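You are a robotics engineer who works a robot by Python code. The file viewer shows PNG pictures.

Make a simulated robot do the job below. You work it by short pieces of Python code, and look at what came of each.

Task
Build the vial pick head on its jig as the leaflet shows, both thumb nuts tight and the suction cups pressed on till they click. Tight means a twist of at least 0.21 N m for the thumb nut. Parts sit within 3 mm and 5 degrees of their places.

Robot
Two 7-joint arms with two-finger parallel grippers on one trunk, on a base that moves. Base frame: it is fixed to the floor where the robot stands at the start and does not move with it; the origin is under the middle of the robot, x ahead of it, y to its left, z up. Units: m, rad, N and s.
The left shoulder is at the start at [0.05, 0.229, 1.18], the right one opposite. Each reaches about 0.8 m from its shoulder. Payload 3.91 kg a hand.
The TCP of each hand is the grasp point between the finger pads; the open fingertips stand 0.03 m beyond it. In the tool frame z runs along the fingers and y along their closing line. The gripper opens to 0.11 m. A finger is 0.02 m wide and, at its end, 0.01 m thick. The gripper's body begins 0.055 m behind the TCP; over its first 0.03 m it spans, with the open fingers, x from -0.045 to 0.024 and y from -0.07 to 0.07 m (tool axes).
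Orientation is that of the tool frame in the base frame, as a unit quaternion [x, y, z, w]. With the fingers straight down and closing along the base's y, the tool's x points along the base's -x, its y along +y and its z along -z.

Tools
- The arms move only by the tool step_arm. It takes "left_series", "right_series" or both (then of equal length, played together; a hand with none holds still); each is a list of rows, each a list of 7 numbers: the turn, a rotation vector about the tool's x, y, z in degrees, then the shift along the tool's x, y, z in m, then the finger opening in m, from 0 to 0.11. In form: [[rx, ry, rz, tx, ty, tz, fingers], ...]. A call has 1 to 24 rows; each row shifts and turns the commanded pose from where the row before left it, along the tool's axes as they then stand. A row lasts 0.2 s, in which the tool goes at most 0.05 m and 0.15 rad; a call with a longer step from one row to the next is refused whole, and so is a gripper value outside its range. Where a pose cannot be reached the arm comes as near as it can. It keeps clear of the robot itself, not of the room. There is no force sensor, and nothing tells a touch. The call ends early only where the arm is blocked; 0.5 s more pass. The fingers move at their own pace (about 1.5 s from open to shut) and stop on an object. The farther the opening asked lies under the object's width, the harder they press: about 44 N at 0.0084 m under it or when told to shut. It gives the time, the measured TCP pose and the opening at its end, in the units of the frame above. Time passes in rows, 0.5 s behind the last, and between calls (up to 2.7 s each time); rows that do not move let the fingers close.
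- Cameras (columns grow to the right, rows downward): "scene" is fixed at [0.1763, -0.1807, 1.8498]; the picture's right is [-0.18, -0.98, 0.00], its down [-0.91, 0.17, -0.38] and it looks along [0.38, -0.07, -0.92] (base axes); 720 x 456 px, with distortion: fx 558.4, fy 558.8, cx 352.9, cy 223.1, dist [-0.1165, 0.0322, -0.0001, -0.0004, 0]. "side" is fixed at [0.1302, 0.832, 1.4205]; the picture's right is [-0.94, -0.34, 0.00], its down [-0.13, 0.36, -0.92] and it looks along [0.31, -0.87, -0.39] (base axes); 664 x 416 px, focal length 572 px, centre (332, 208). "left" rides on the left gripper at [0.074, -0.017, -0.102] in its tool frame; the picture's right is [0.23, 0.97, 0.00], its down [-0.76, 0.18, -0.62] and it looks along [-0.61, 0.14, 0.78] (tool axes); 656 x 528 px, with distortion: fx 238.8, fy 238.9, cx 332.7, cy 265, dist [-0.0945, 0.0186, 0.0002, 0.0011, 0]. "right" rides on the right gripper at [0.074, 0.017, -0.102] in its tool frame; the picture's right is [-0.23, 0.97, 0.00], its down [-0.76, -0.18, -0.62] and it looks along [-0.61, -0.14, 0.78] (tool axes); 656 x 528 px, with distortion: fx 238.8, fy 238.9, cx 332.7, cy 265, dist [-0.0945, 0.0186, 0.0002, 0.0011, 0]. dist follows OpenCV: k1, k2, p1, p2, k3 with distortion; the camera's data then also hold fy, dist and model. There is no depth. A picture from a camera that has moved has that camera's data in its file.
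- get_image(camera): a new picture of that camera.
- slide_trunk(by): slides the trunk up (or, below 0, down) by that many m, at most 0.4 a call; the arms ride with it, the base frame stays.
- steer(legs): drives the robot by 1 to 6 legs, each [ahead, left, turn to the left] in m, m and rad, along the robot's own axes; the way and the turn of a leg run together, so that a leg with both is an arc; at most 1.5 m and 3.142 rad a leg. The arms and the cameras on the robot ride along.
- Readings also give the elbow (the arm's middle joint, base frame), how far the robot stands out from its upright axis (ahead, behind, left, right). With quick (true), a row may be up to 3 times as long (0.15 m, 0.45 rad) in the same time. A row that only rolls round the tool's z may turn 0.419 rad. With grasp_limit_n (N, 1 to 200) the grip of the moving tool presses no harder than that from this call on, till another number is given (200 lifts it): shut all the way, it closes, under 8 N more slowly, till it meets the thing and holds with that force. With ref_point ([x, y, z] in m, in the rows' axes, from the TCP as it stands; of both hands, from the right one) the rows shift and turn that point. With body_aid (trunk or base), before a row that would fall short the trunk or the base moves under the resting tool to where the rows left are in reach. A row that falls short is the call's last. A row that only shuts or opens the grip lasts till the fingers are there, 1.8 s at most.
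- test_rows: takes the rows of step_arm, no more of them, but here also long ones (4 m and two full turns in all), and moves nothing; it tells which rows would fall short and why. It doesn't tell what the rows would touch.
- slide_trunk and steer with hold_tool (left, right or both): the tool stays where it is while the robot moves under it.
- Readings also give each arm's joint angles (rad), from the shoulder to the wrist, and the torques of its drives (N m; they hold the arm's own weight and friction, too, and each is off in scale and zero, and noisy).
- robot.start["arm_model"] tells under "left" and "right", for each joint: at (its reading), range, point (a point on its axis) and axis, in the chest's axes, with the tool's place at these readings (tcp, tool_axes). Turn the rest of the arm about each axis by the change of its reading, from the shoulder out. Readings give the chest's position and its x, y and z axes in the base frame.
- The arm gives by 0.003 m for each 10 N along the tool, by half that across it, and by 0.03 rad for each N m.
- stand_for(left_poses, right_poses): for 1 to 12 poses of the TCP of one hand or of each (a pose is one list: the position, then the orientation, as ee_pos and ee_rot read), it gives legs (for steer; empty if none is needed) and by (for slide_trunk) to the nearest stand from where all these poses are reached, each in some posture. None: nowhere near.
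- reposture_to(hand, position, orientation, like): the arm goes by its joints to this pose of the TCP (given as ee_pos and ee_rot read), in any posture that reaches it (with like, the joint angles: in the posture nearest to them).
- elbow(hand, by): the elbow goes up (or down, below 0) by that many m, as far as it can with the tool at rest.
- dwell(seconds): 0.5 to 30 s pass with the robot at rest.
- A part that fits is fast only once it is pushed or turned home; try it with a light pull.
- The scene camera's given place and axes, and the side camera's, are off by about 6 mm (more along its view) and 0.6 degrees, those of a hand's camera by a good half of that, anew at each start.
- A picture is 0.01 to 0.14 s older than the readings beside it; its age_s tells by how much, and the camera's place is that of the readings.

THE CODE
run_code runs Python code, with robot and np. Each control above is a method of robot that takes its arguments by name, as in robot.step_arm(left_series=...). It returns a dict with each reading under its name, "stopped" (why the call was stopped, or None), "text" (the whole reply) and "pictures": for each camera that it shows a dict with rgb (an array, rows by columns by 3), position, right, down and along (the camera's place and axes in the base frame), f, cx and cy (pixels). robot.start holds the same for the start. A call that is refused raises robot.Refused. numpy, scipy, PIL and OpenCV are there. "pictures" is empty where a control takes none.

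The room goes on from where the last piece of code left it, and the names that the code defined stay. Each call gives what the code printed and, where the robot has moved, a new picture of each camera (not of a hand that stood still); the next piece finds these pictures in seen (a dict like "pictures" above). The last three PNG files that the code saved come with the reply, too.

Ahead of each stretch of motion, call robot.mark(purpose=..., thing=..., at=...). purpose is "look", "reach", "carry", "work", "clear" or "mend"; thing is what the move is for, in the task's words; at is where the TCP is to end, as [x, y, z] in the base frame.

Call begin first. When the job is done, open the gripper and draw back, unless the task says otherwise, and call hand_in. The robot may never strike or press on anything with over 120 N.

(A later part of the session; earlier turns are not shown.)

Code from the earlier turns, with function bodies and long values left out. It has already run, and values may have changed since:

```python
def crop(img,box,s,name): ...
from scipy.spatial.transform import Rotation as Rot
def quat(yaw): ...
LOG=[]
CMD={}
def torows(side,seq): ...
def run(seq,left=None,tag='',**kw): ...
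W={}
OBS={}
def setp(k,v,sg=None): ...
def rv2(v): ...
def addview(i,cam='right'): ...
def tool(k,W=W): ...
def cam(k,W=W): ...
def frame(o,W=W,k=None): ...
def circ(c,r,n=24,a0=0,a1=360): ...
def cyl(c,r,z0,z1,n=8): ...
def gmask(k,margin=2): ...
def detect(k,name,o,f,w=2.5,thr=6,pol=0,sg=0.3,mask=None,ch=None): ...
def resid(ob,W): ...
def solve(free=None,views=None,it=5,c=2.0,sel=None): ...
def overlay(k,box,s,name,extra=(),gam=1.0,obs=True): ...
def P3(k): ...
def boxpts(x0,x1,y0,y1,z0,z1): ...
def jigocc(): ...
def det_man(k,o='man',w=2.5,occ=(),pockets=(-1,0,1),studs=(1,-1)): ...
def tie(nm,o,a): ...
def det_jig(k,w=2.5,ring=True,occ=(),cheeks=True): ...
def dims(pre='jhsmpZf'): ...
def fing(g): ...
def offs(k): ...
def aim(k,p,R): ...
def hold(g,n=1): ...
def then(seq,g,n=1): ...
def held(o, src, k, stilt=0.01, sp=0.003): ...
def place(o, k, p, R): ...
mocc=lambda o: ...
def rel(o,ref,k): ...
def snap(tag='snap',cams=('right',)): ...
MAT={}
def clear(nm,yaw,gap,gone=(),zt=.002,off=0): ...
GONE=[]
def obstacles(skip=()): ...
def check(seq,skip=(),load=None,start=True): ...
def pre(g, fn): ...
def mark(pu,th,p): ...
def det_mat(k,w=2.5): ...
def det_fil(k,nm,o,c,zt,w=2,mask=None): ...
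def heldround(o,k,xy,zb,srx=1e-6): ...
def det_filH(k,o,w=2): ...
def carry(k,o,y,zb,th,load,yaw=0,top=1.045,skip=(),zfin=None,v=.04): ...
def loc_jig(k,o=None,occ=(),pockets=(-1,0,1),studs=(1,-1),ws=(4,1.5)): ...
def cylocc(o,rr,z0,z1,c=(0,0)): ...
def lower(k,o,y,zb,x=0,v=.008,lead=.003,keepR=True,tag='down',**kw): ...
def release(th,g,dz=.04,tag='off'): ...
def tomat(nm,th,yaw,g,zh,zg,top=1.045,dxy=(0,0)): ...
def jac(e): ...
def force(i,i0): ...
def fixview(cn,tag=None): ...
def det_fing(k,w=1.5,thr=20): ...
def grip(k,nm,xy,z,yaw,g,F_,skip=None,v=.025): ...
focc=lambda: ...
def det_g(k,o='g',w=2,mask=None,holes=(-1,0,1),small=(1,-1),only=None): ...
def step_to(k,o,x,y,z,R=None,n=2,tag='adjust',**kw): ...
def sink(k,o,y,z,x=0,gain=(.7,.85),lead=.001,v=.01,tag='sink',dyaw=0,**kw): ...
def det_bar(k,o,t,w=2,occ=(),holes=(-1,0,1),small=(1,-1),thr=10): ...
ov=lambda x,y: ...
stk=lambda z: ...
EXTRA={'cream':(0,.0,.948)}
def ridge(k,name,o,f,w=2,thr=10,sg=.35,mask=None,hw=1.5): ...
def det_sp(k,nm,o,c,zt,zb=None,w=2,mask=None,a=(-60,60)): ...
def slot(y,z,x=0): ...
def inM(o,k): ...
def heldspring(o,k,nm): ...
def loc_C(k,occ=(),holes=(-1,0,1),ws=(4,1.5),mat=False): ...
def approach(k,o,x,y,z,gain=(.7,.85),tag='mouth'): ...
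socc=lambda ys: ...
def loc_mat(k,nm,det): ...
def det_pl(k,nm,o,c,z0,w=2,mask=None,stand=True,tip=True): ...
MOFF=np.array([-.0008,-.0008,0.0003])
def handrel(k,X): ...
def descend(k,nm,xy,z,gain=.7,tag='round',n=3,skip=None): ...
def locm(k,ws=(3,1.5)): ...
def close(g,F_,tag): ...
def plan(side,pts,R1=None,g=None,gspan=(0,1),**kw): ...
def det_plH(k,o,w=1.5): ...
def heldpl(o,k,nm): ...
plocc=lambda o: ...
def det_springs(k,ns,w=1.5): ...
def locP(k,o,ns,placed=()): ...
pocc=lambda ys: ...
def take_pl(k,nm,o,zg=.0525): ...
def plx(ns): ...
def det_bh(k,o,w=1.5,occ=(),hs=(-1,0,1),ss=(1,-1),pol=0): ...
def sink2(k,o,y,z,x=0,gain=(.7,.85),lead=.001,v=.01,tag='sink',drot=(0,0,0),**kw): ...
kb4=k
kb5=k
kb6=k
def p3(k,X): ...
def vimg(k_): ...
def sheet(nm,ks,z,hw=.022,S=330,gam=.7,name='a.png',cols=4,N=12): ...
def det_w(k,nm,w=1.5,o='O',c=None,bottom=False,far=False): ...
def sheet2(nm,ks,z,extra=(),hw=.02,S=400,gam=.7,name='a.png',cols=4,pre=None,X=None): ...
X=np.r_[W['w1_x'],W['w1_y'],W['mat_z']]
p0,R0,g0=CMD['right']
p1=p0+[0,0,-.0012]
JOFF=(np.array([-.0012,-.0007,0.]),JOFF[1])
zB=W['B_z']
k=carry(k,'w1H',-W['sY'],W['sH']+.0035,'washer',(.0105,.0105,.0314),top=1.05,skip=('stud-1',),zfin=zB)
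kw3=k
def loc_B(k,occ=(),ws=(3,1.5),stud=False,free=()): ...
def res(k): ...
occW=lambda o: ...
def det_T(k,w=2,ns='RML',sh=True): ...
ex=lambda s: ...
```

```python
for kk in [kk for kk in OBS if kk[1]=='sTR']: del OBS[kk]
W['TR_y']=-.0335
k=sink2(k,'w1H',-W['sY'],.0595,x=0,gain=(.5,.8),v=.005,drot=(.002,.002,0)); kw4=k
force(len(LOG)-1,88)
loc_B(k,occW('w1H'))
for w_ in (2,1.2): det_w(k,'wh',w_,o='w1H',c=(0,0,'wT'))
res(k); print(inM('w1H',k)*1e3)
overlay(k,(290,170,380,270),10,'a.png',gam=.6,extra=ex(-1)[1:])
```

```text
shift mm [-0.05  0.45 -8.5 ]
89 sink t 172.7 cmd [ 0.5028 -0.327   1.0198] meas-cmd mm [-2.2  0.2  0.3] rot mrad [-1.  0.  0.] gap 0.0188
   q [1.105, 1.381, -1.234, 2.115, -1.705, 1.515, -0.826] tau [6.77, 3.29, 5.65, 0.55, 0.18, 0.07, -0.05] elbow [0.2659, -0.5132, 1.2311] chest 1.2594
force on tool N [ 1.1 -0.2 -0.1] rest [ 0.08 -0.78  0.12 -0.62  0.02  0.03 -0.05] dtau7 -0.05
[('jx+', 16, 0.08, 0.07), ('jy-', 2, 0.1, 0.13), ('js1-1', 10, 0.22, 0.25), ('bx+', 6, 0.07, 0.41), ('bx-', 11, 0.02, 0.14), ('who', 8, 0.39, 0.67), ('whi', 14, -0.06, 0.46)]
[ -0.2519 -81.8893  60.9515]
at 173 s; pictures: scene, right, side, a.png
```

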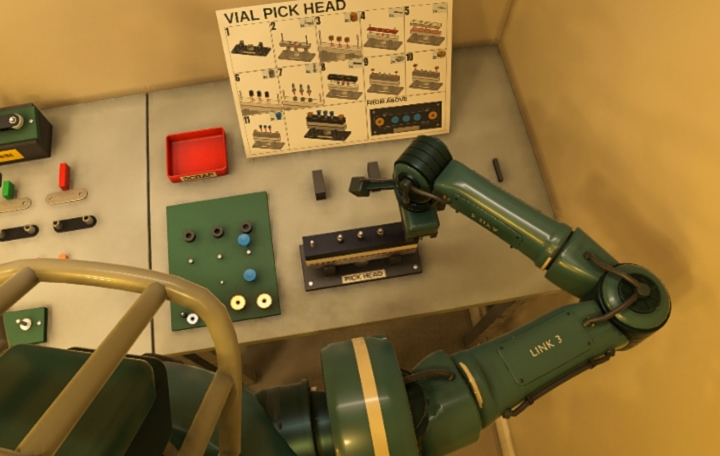

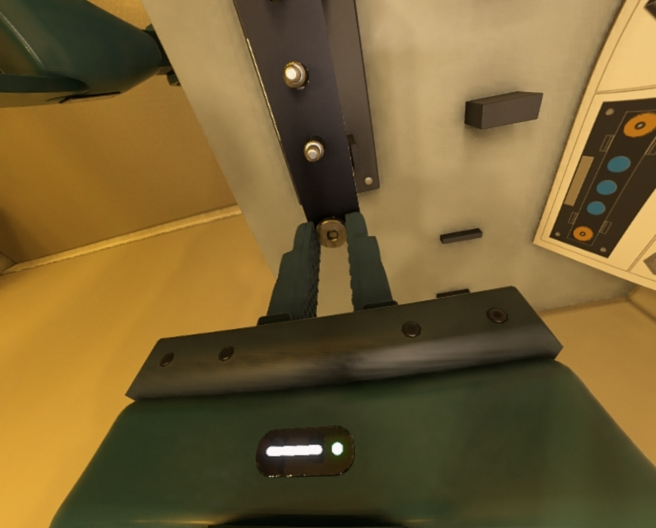

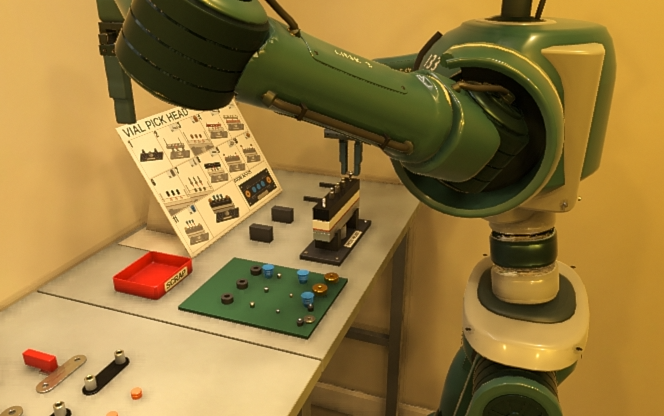

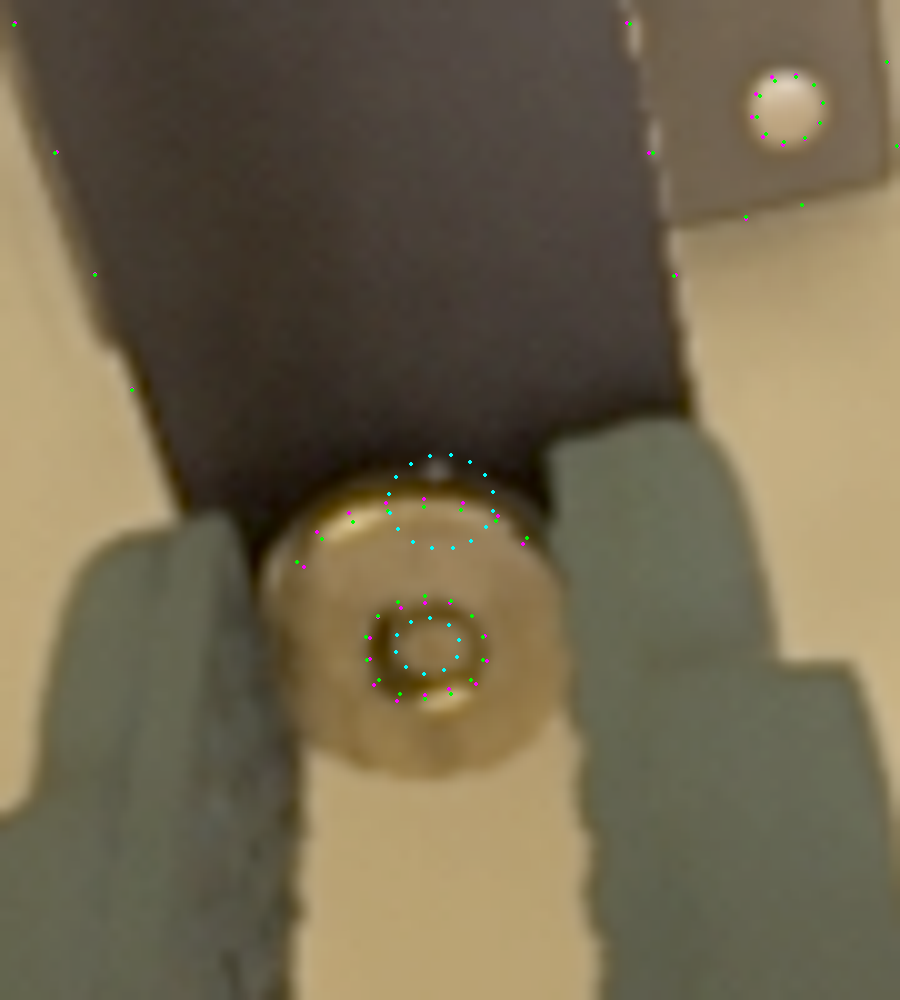

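```python
k=sink2(k,'w1H',-W['sY'],zB-.0003,x=0,gain=(.5,0),v=.008); kw5=k
force(len(LOG)-1,88)
loc_B(k,occW('w1H'))
for w_ in (2,1.2): det_w(k,'wh',w_,o='w1H',c=(0,0,'wT'))
res(k); print(inM('w1H',k)*1e3)
overlay(k,(290,170,380,270),10,'a.png',gam=.6,extra=ex(-1)[1:])
```

```text
shift mm [  0.13  -0.   -14.08]
90 sink t 173.7 cmd [ 0.5029 -0.327   1.0058] meas-cmd mm [-0.7 -0.1  1.2] rot mrad [-1.  0.  0.] gap 0.0188
   q [1.079, 1.372, -1.25, 2.107, -1.731, 1.482, -0.827] tau [6.71, 4.02, 5.55, 0.7, -0.06, -0.11, -0.02] elbow [0.2669, -0.5122, 1.2284] chest 1.2594
force on tool N [-0.2  0.1  0.9] rest [ 0.01  0.01  0.01 -0.1   0.01 -0.   -0.02] dtau7 -0.02
[('jx+', 16, 0.06, 0.09), ('jy-', 2, 0.25, 0.15), ('js1-1', 10, 0.18, 0.2), ('bx+', 6, 0.09, 0.41), ('bx-', 13, 0.01, 0.08), ('by-', 3, 0.01, 0.09), ('who', 12, 0.63, 0.42), ('whi', 3, -0.25, 0.2)]
[ -0.2915 -81.7882  46.9483]
at 174 s; pictures: scene, right, side, a.png
```

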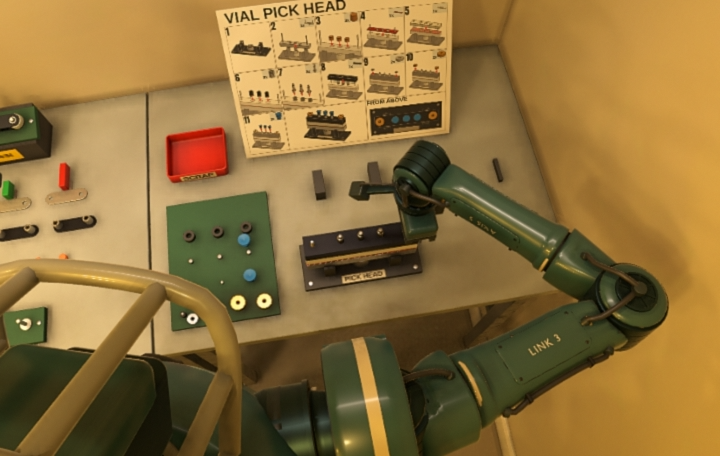

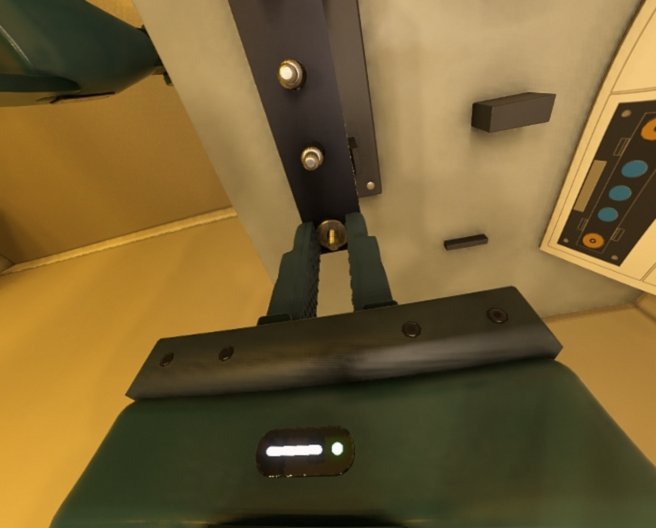

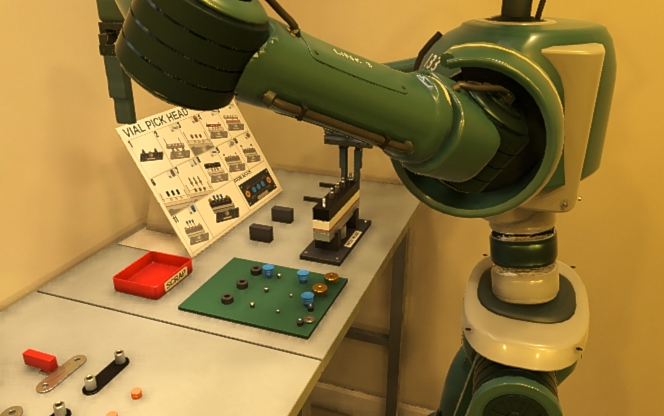

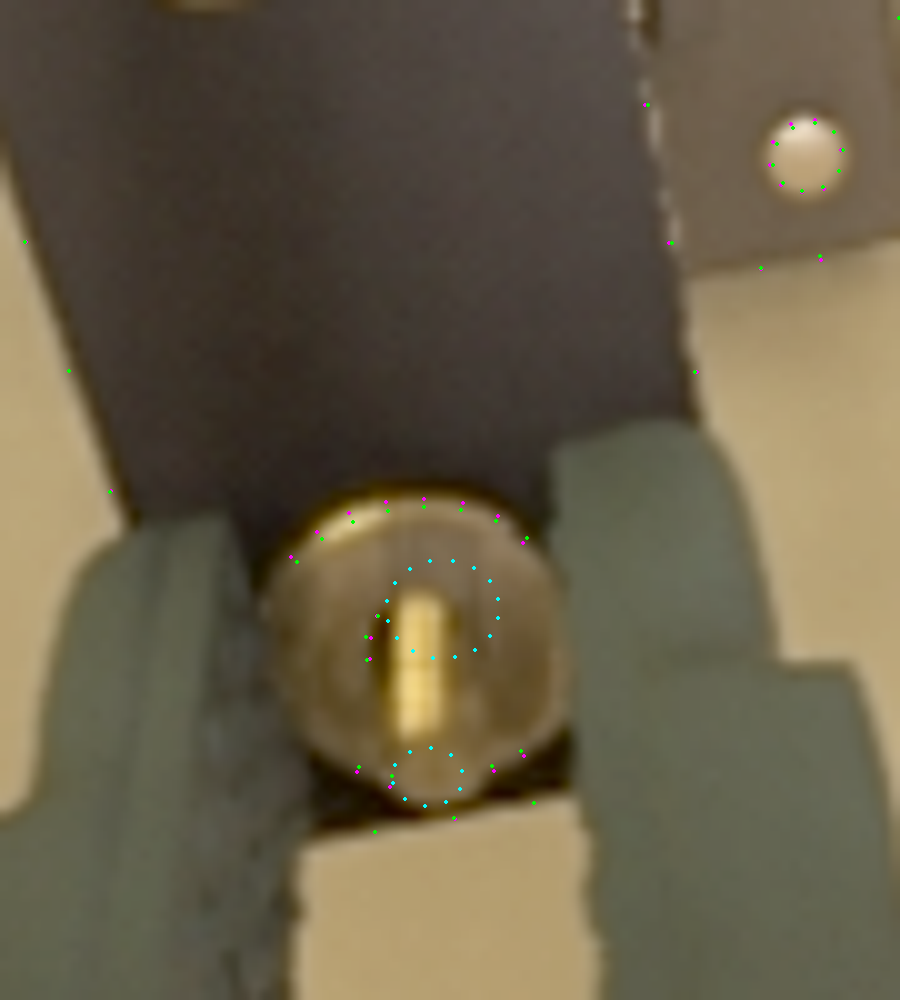

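```python
k=release('washer',.027,dz=.035); kw6=k
loc_B(k)
setp('WR_x',0,.001); setp('WR_y',-W['sY'],.001); setp('WR_z',.052,.002)
for w_ in (2,1.2):
    detect(k,'wro','M',circ(('WR_x','WR_y','WR_z'),'wR',28),w_,mask=gmask(k,1),thr=8,pol=1); solve(['WR_x','WR_y'],[k],sel=lambda kk:kk[1]=='wro')
print(W['WR_x'],W['WR_y']); res(k)
overlay(k,(290,160,380,260),10,'a.png',gam=.6,extra=ex(-1)[1:2])
p0=CMD['right'][0]; tgt=np.r_[MAT['w2']['p'],.915]-MOFF
seq=plan('right',[np.r_[p0[:2],1.05],np.r_[tgt[:2],1.03],tgt],quat(66),.027,rad=[.04,.08],rspan=(.1,.9)); check(seq)
print(robot.test_rows(right_series=torows('right',seq))['text'].split('\n')[0])
```

```text
91 off washer t 175.2 cmd [ 0.5029 -0.327   1.0408] meas-cmd mm [-2.3  1.2  1. ] rot mrad [-1.  0.  0.] gap 0.0264
   q [1.134, 1.382, -1.194, 2.129, -1.663, 1.571, -0.819] tau [7.05, 2.91, 5.92, 0.28, 0.09, 0.04, -0.07] elbow [0.2646, -0.5143, 1.2325] chest 1.2594
2.772308813396679e-05 -0.08159116443298399
[('jx+', 17, 0.02, 0.08), ('jx-', 17, 0.28, 0.72), ('jy-', 2, 0.1, 0.03), ('js1-1', 10, 0.12, 0.23), ('bx+', 7, 0.03, 0.16), ('bx-', 16, 0.02, 0.16), ('by-', 5, 0.07, 0.08), ('wro', 28, 0.55, 0.22)]
rows 15 nearest: [('pinA', 8.8, 14), ('cup3', 11.7, 14), ('PL', 14.4, 4), ('PM', 16.1, 3)]
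every row is in reach
at 175 s; pictures: scene, right, side, a.png
```

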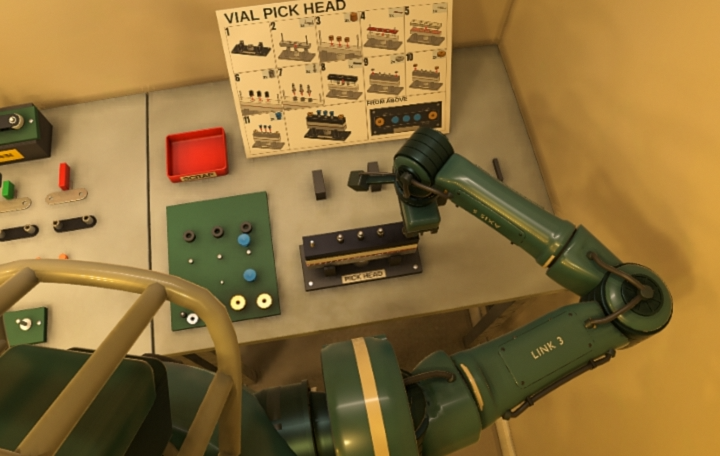

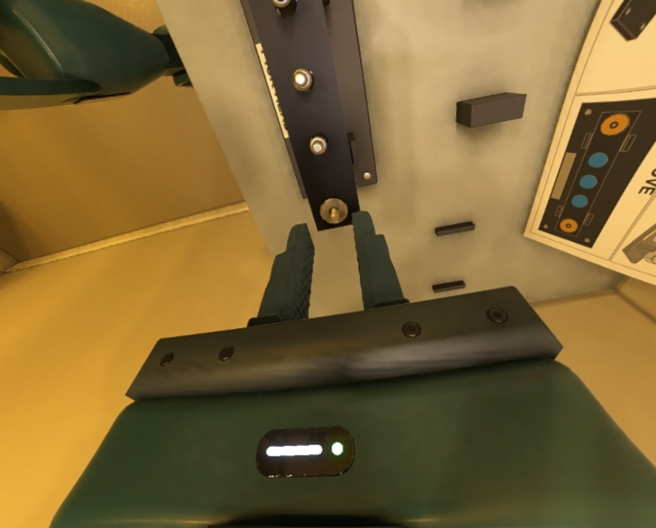

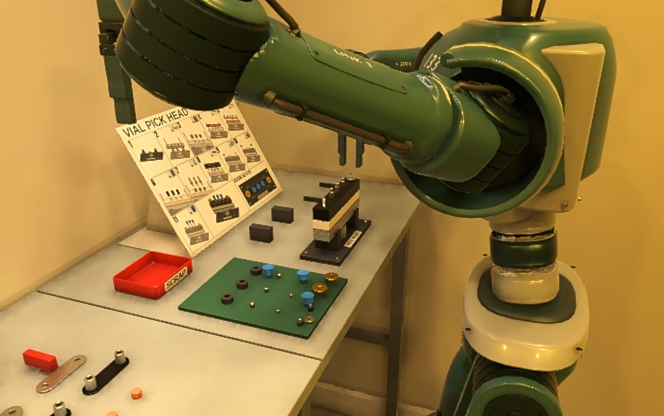

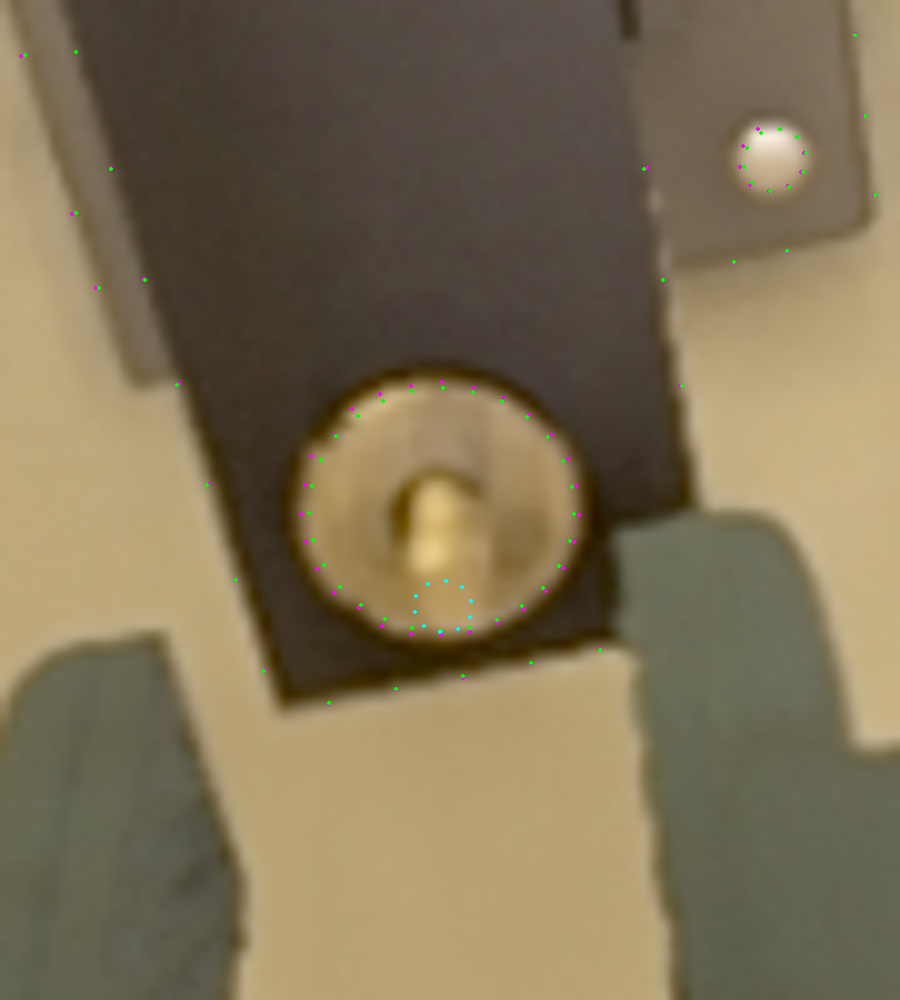

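```python
k=tomat('w2','washer',66,.027,.92,.8975,top=1.05); kw7=k
print(loc_mat(k,'w2',lambda k_,w_:det_w(k_,'w2',w_)))
solve([k+'_'],[k]); X=np.r_[W['w2_x'],W['w2_y'],W['mat_z']]; print('w2 foot from tcp',handrel(k,X)*1e3, tool(k)[0], Rot.from_matrix(tool(k)[1]@quat(66).T).as_rotvec()*1e3); res(k)
overlay(k,(240,140,420,320),5.5,'a.png',gam=.7)
```

```text
rows 15 nearest: [('cup3', 11.7, 14), ('PL', 14.3, 4), ('PM', 16.2, 3), ('PR', 18.0, 2)]
92 over w2 t 178.6 cmd [0.4447 0.0737 0.9197] meas-cmd mm [ 0.8  0.3 -0.3] rot mrad [ 2. -3. -1.] gap 0.0264
   q [1.108, 0.11, -1.637, 1.805, -2.046, 1.569, 0.565] tau [10.46, -1.88, 5.66, 2.83, -0.04, -0.08, -0.04] elbow [0.4726, -0.2286, 1.1189] chest 1.2592
w2 points 39 rms px 0.44
True
w2 foot from tcp [ -0.4628  -1.4626 -52.9875] [0.4448 0.074  0.9194] [ 1.2428 -3.2727 -0.6838]
[('ax-', 4, -0.1, 0.05), ('ay+', 15, 0.0, 0.05), ('ay-', 13, -0.02, 0.06), ('w2o', 25, 0.29, 0.32), ('w2i', 14, -0.39, 0.18)]
at 179 s; pictures: scene, right, side, a.png
```

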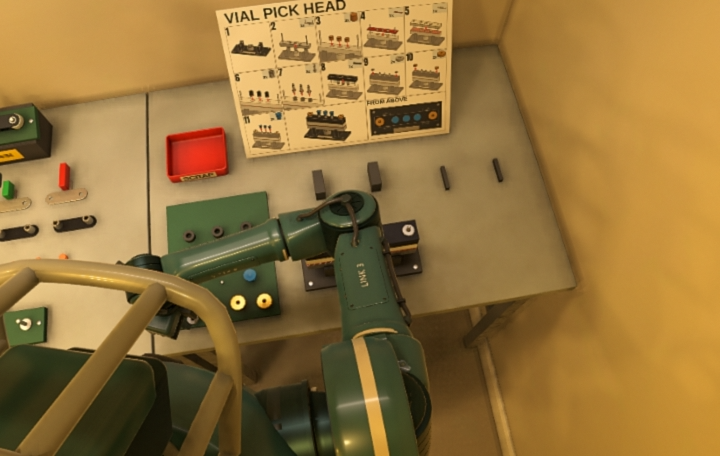

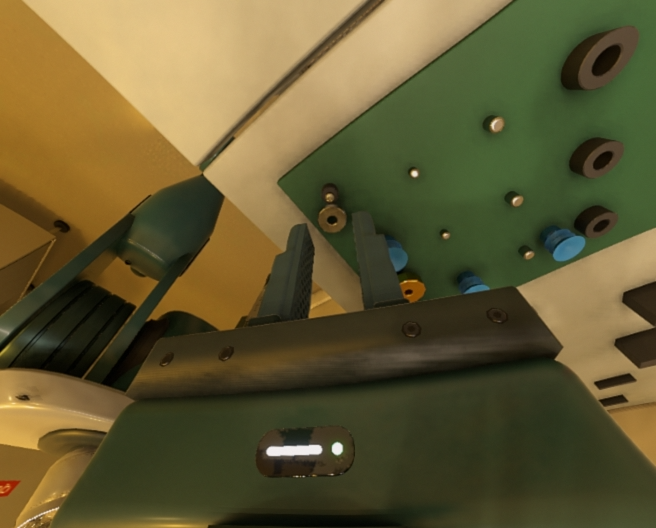

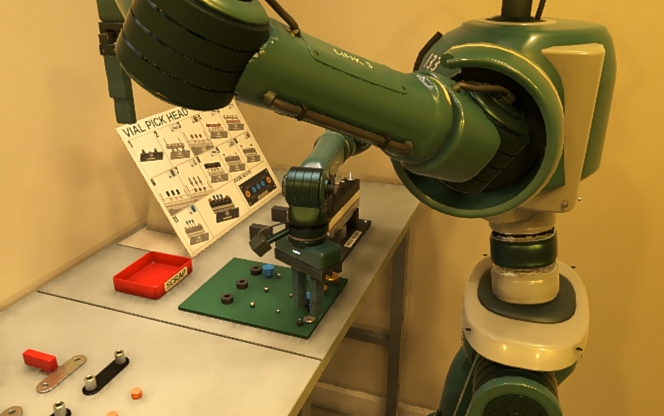

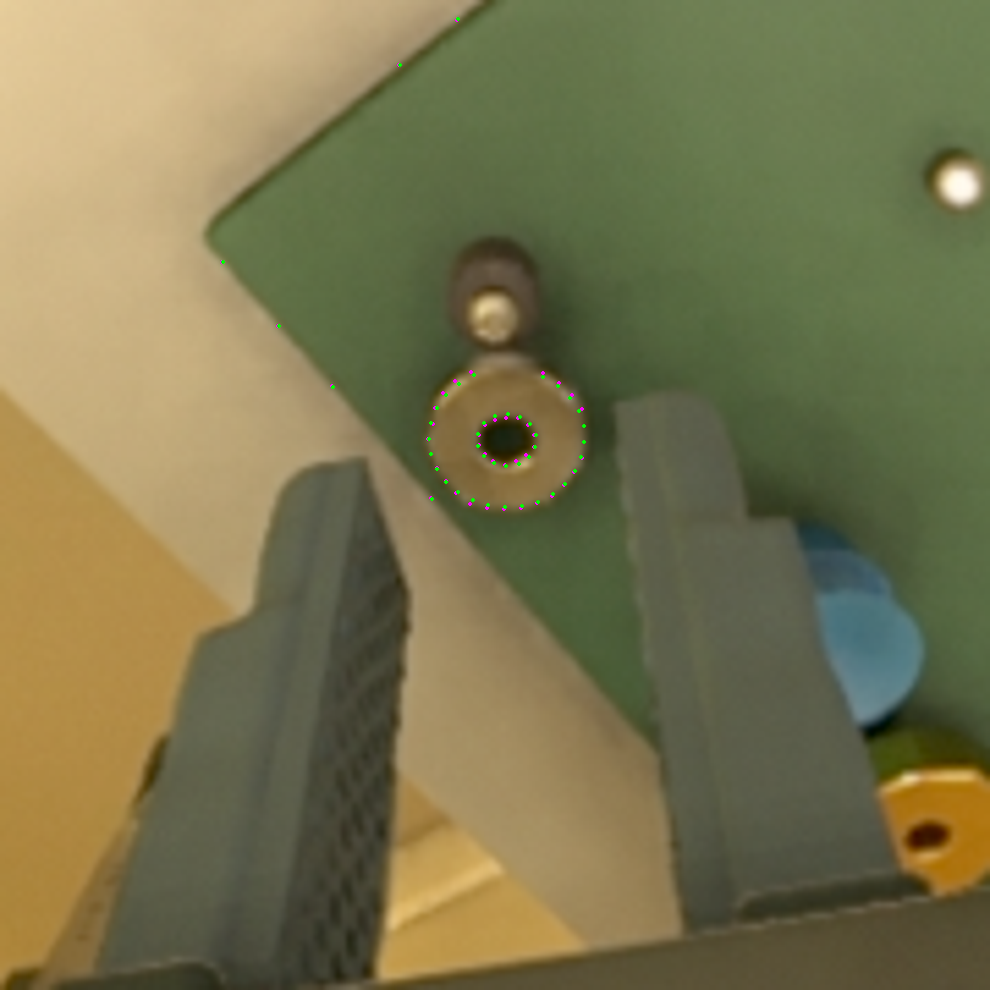

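```python
k=descend(k,'w2',X[:2],W['mat_z']+.0308,gain=.7,n=4); kw8=k
force(len(LOG)-1,92)
print(loc_mat(k,'w2',lambda k_,w_:det_w(k_,'w2',w_)))
solve([k+'_'],[k]); print('w2 foot from tcp',handrel(k,X)*1e3, tool(k)[0], Rot.from_matrix(tool(k)[1]@quat(66).T).as_rotvec()*1e3)
overlay(k,(270,180,400,290),9,'a.png',gam=.7)
```

```text
shift mm [ -0.59  -0.76 -22.19]
rows 4 nearest: [('pinA', 7.2, 1), ('cup3', 8.4, 3)]
93 round w2 t 179.7 cmd [0.4441 0.0729 0.8975] meas-cmd mm [ 0.2 -0.7  1.1] rot mrad [ 2. -3. -1.] gap 0.0264
   q [1.079, 0.115, -1.67, 1.777, -2.084, 1.527, 0.552] tau [10.18, -2.5, 5.05, 2.54, 0.06, -0.08, 0.0] elbow [0.4623, -0.229, 1.1112] chest 1.2592
force on tool N [ 0.5 -0.   1.3] rest [ 0.24 -0.65 -0.17 -0.25  0.    0.02  0.04] dtau7 0.04
w2 points 39 rms px 0.49
True
w2 foot from tcp [ -0.5415   1.2537 -30.7815] [0.4438 0.0715 0.8972] [ 0.7723 -3.2422 -0.5921]
at 180 s; pictures: scene, right, side, a.png
```

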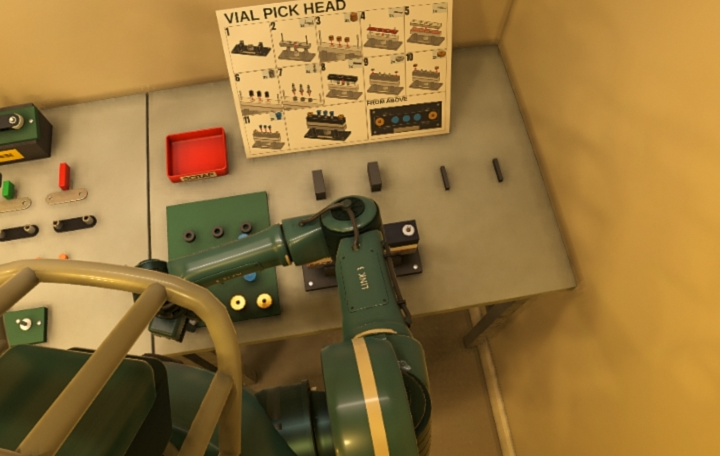

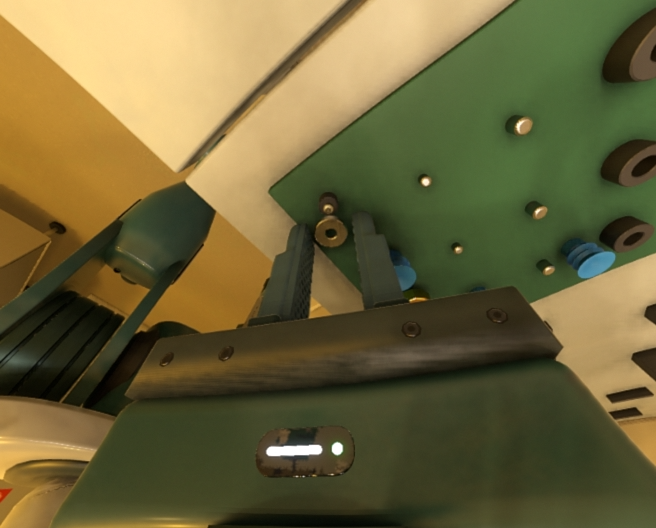

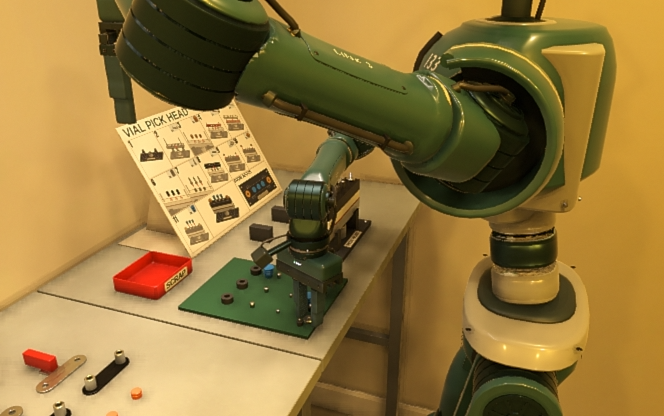

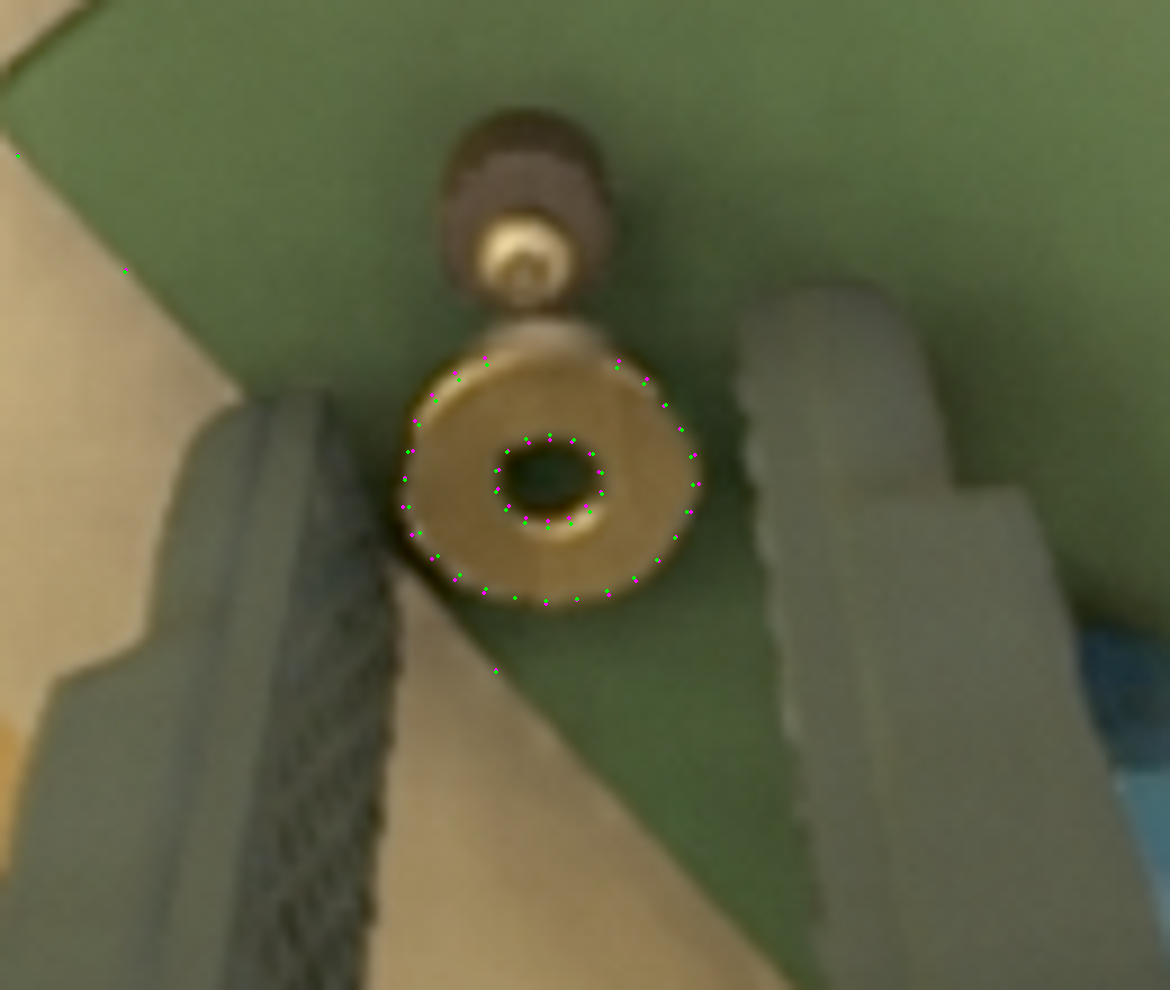

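```python
k=close(.011,20,'grip w2'); kw9=k
force(len(LOG)-1,93)
locm(k); print('w2 foot from tcp',handrel(k,X)*1e3)
heldround('w2H',k,X[:2],W['mat_z'])
for w_ in (2.5,1.2): det_w(k,'wh',w_,o='w2H',c=(0,0,'wT')); solve(['w2H_'],[k],sel=lambda kk:kk[1][:2]=='wh')
print({n_:round(W[n_]*1e3,2) for n_ in W if n_.startswith('w2H_')}); res(k)
overlay(k,(270,180,400,290),9,'a.png',gam=.7)
```

```text
94 grip w2 t 180.5 cmd [0.4441 0.0729 0.8975] meas-cmd mm [-0.1 -0.6  1.1] rot mrad [ 2. -3. -1.] gap 0.0189
   q [1.079, 0.115, -1.67, 1.778, -2.084, 1.527, 0.552] tau [10.53, -2.37, 5.44, 2.54, -0.03, -0.03, -0.03] elbow [0.4623, -0.229, 1.1112] chest 1.2592
force on tool N [-0.5  0.2 -1. ] rest [-0.09  0.06  0.06  0.01 -0.   -0.   -0.03] dtau7 -0.03
w2 foot from tcp [ -0.2462   1.2788 -31.1259]
seat before closing mm [ -0.25   1.28 -31.13]
{'w2H_x': np.float64(0.11), 'w2H_y': np.float64(1.13), 'w2H_z': np.float64(-31.09), 'w2H_yaw': 0.0, 'w2H_rx': -2.3, 'w2H_ry': 0.0}
[('ax-', 3, -0.0, 0.07), ('ay+', 13, -0.01, 0.04), ('ay-', 10, 0.01, 0.08), ('who', 11, 0.43, 0.37), ('whi', 14, -0.33, 0.18)]
at 181 s; pictures: scene, right, side, a.png
```

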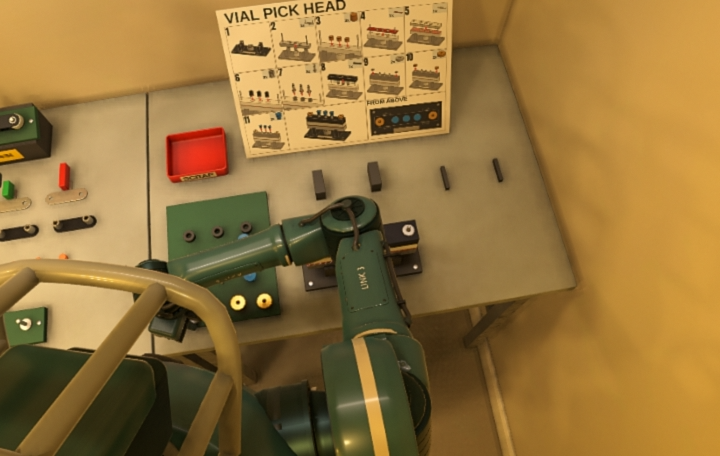

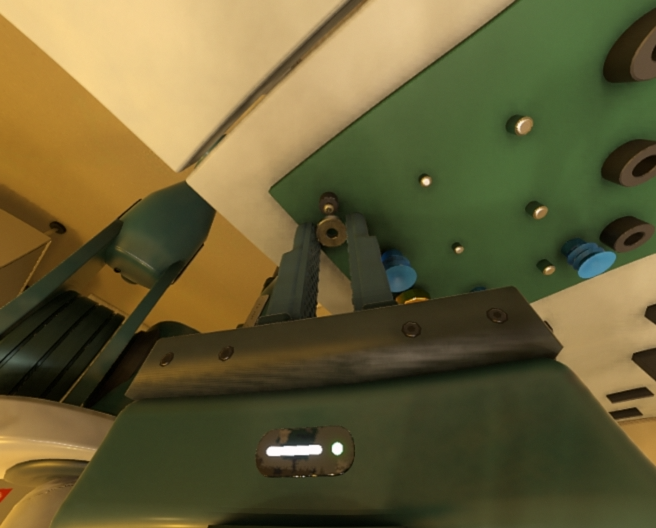

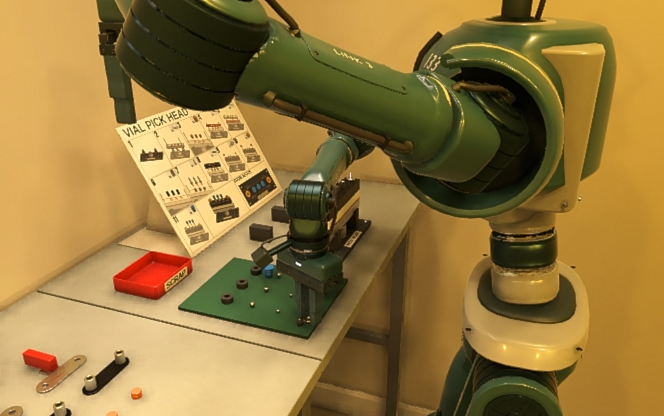

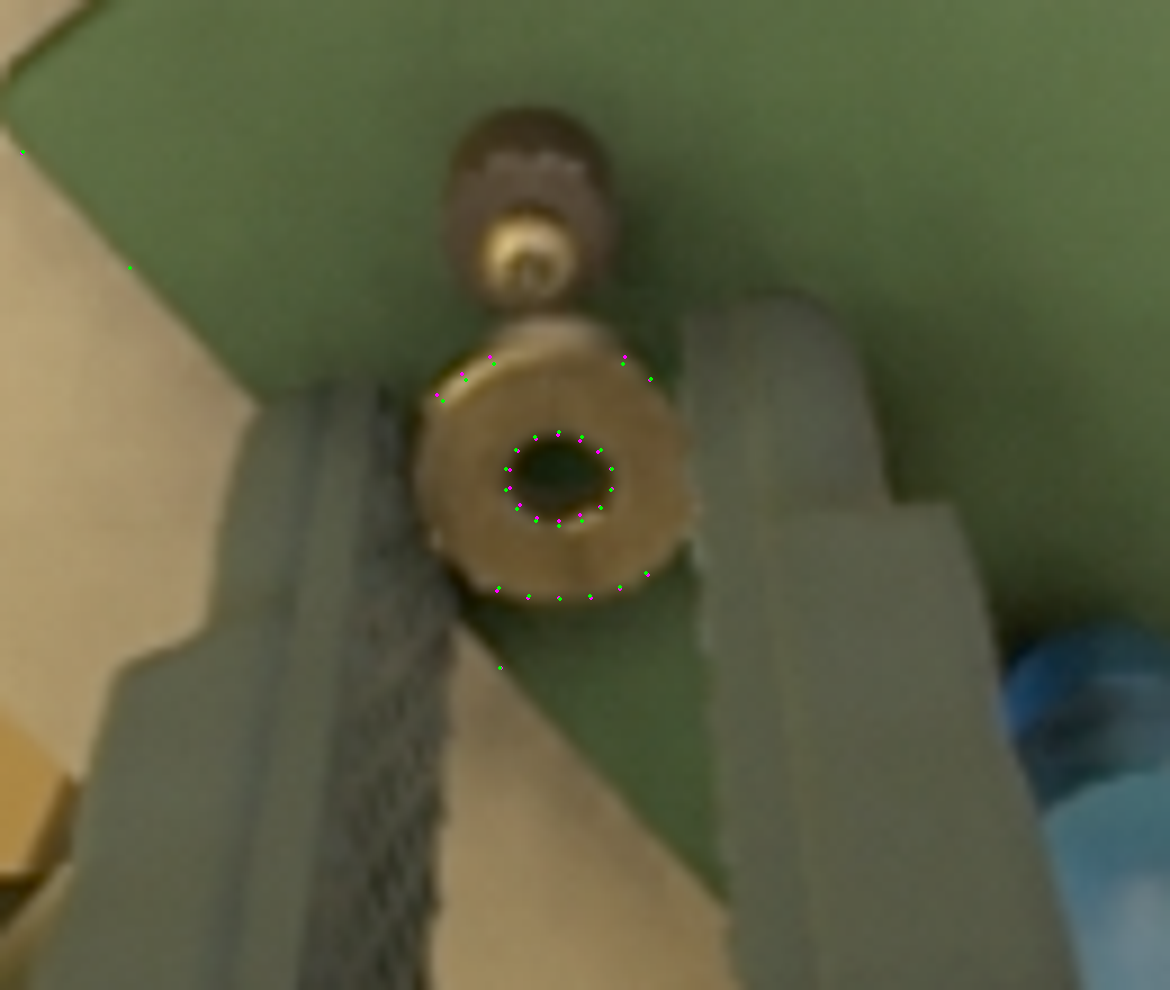

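```python
GONE.append('w2')
def carry2(k,o,y,zb,th,load,yaw=0,top=1.05,skip=(),zfin=None,x=0,away=(0,0),v=.04,off=None,minc=.0035):
    p,R=slot(y,zb,x); Rz=rv2([0,0,np.radians(yaw)]); off=off or JOFF
    tp,tR=place(o,k,p,R@Rz); tp=tp-off[0]; tR=off[1].T@tR; p0=CMD['right'][0]; aw=np.r_[away,0]
    seq=plan('right',[p0+aw+[0,0,.008],np.r_[p0[:2],top-.02]+aw,np.r_[tp[:2],top+.012],tp],tR,rad=[.003,.08,.05],rspan=(.12,.85),v=v)
    if check(seq,load=load,skip=skip)<minc: print('NOT RUN'); return None
    mark('carry',th,tp if zfin is None else tp+[0,0,zfin-zb]); r=run(seq,tag=th+' hover'); return addview(len(LOG)-1)
k=carry2(k,'w2H',W['sY'],W['sH']+.0035,'washer',(.009,.009,.0314),skip=('stud1',),zfin=zB,away=(-.001,-.0013),minc=.002); kw10=k
loc_B(k,occW('w2H'))
for w_ in (2,1.2): det_w(k,'wh',w_,o='w2H',c=(0,0,'wT'))
res(k); print(inM('w2H',k)*1e3)
overlay(k,(270,140,410,320),7,'a.png',gam=.7,extra=ex(1)[1:])
crop(robot.get_image(camera='side')['pictures']['side']['rgb'],(295,165,355,225),14,'b.png')
```

```text
rows 12 nearest: [('pinA', 2.5, 0), ('cup3', 10.7, 0), ('PL', 32.9, 11), ('cup2', 121.9, 6)]
95 washer hover t 183.4 cmd [ 0.506  -0.1647  1.0282] meas-cmd mm [ 0.4 -1.2  1.7] rot mrad [ 3. -5.  0.] gap 0.0189
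   q [1.26, 0.908, -1.361, 2.175, -1.749, 1.641, -0.311] tau [9.7, 0.77, 5.48, 1.18, -0.1, -0.11, 0.02] elbow [0.391, -0.4454, 1.1999] chest 1.2592
[('jx+', 13, 0.02, 0.11), ('jx-', 5, -0.03, 0.08), ('jy+', 12, -0.02, 0.07), ('js11', 10, -0.07, 0.11), ('js-11', 10, 0.09, 0.14), ('bx-', 6, 0.04, 0.1), ('by+', 6, 0.09, 0.1), ('who', 11, 0.68, 0.26), ('whi', 12, -0.49, 0.44)]
[ 1.3853 82.1338 69.7086]
at 183 s; pictures: scene, right, side, a.png, b.png
```

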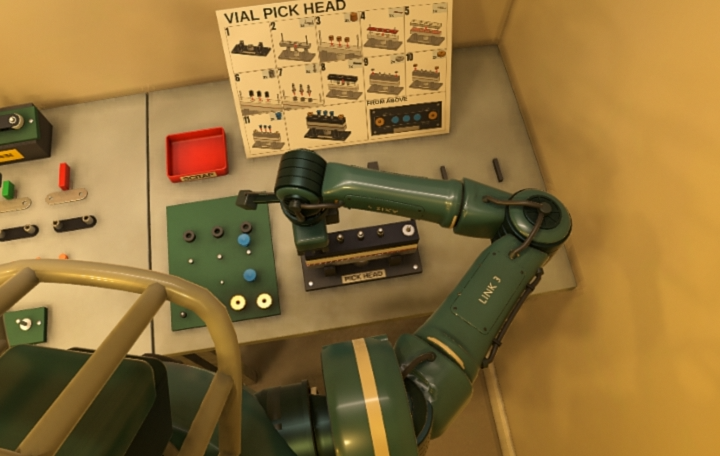

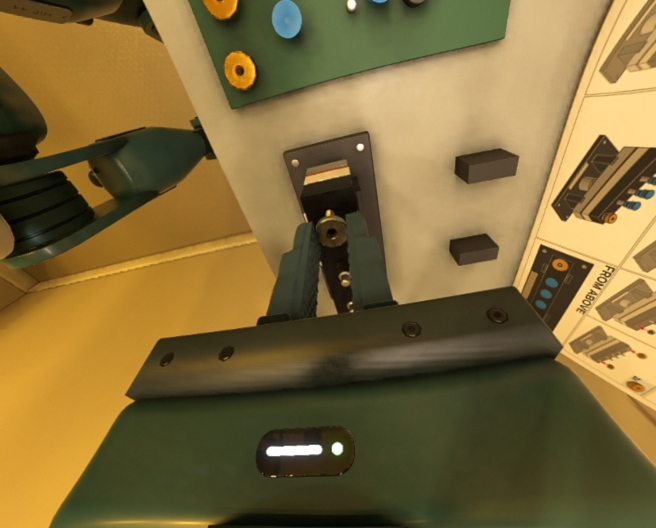

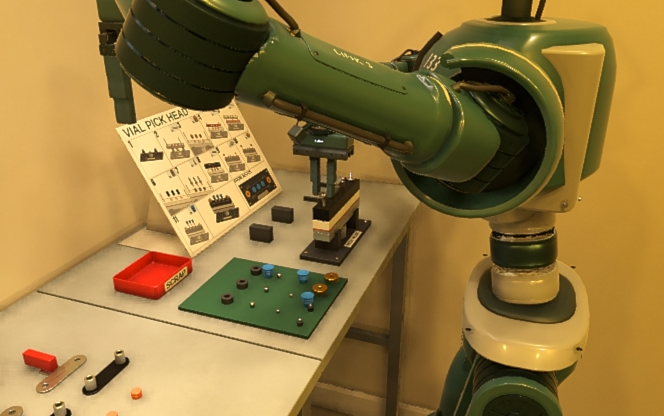

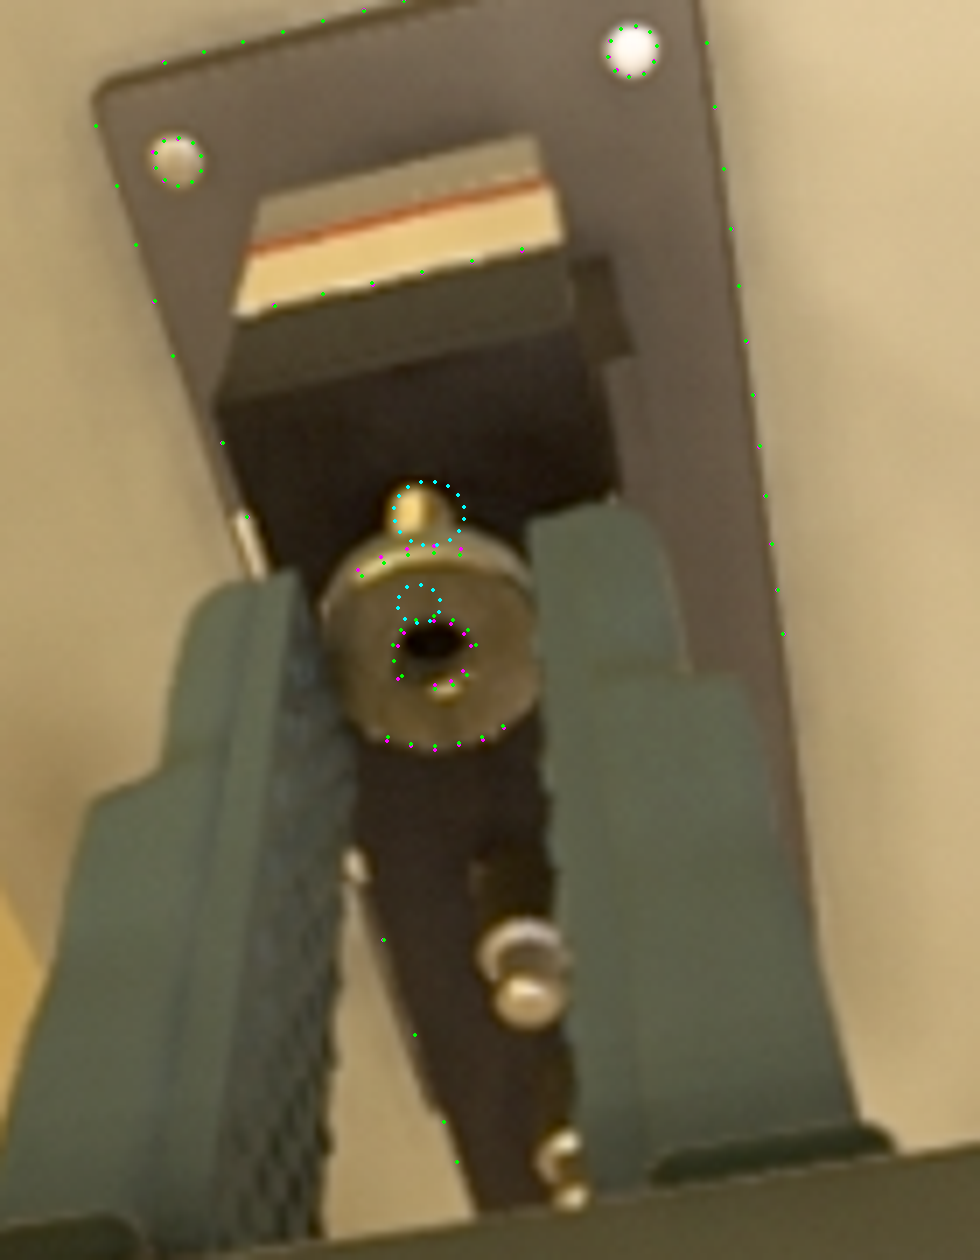

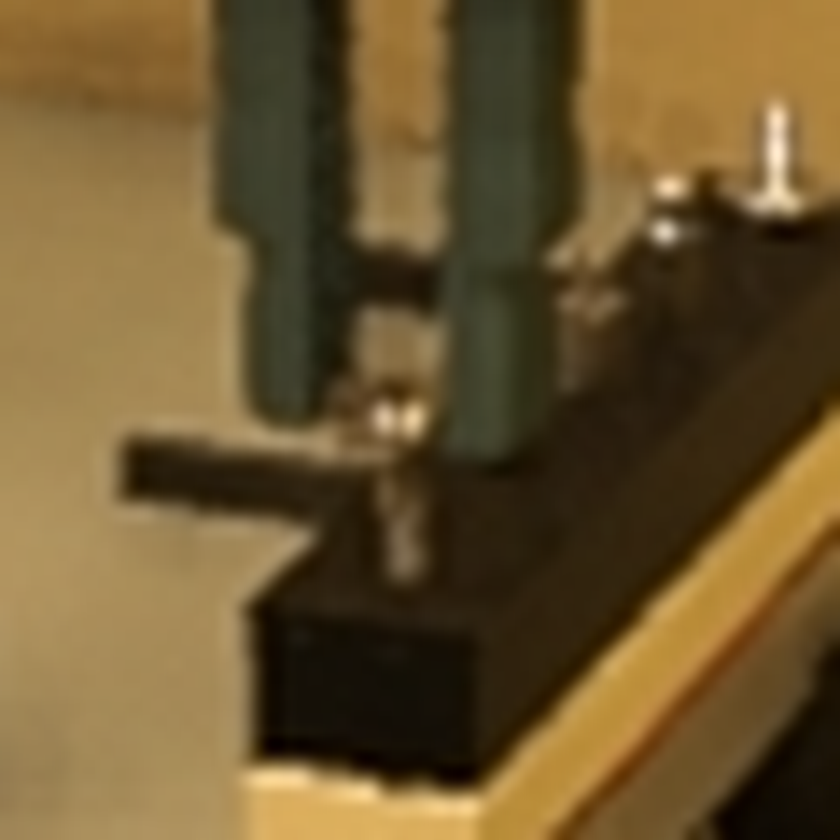

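```python
k=sink2(k,'w2H',W['sY'],.0595,x=0,gain=(.75,.5),v=.005); kw11=k
force(len(LOG)-1,95)
loc_B(k,occW('w2H'))
for w_ in (2,1.2): det_w(k,'wh',w_,o='w2H',c=(0,0,'wT'))
res(k); print(inM('w2H',k)*1e3)
overlay(k,(290,170,380,270),10,'a.png',gam=.6,extra=ex(1)[1:])
```

```text
shift mm [ -1.04  -0.01 -10.21]
96 sink t 184.3 cmd [ 0.505  -0.1647  1.0179] meas-cmd mm [-1.3 -0.5  0.3] rot mrad [ 3. -5.  0.] gap 0.0189
   q [1.237, 0.908, -1.377, 2.176, -1.778, 1.621, -0.309] tau [9.32, 1.68, 5.6, 1.37, 0.05, -0.15, -0.09] elbow [0.3903, -0.4414, 1.195] chest 1.2592
force on tool N [ 0.6 -0.2 -0.1] rest [-0.26  1.03  0.2  -0.01  0.02 -0.04 -0.11] dtau7 -0.11
[('jx+', 13, 0.09, 0.11), ('jx-', 5, 0.04, 0.07), ('jy+', 12, 0.04, 0.1), ('js11', 10, -0.03, 0.09), ('js-11', 10, 0.23, 0.1), ('bx-', 6, -0.44, 0.72), ('by+', 6, 0.07, 0.16), ('who', 13, 0.59, 0.36), ('whi', 3, -0.15, 0.27)]
[-0.598  82.3737 58.1077]
at 184 s; pictures: scene, right, side, a.png
```

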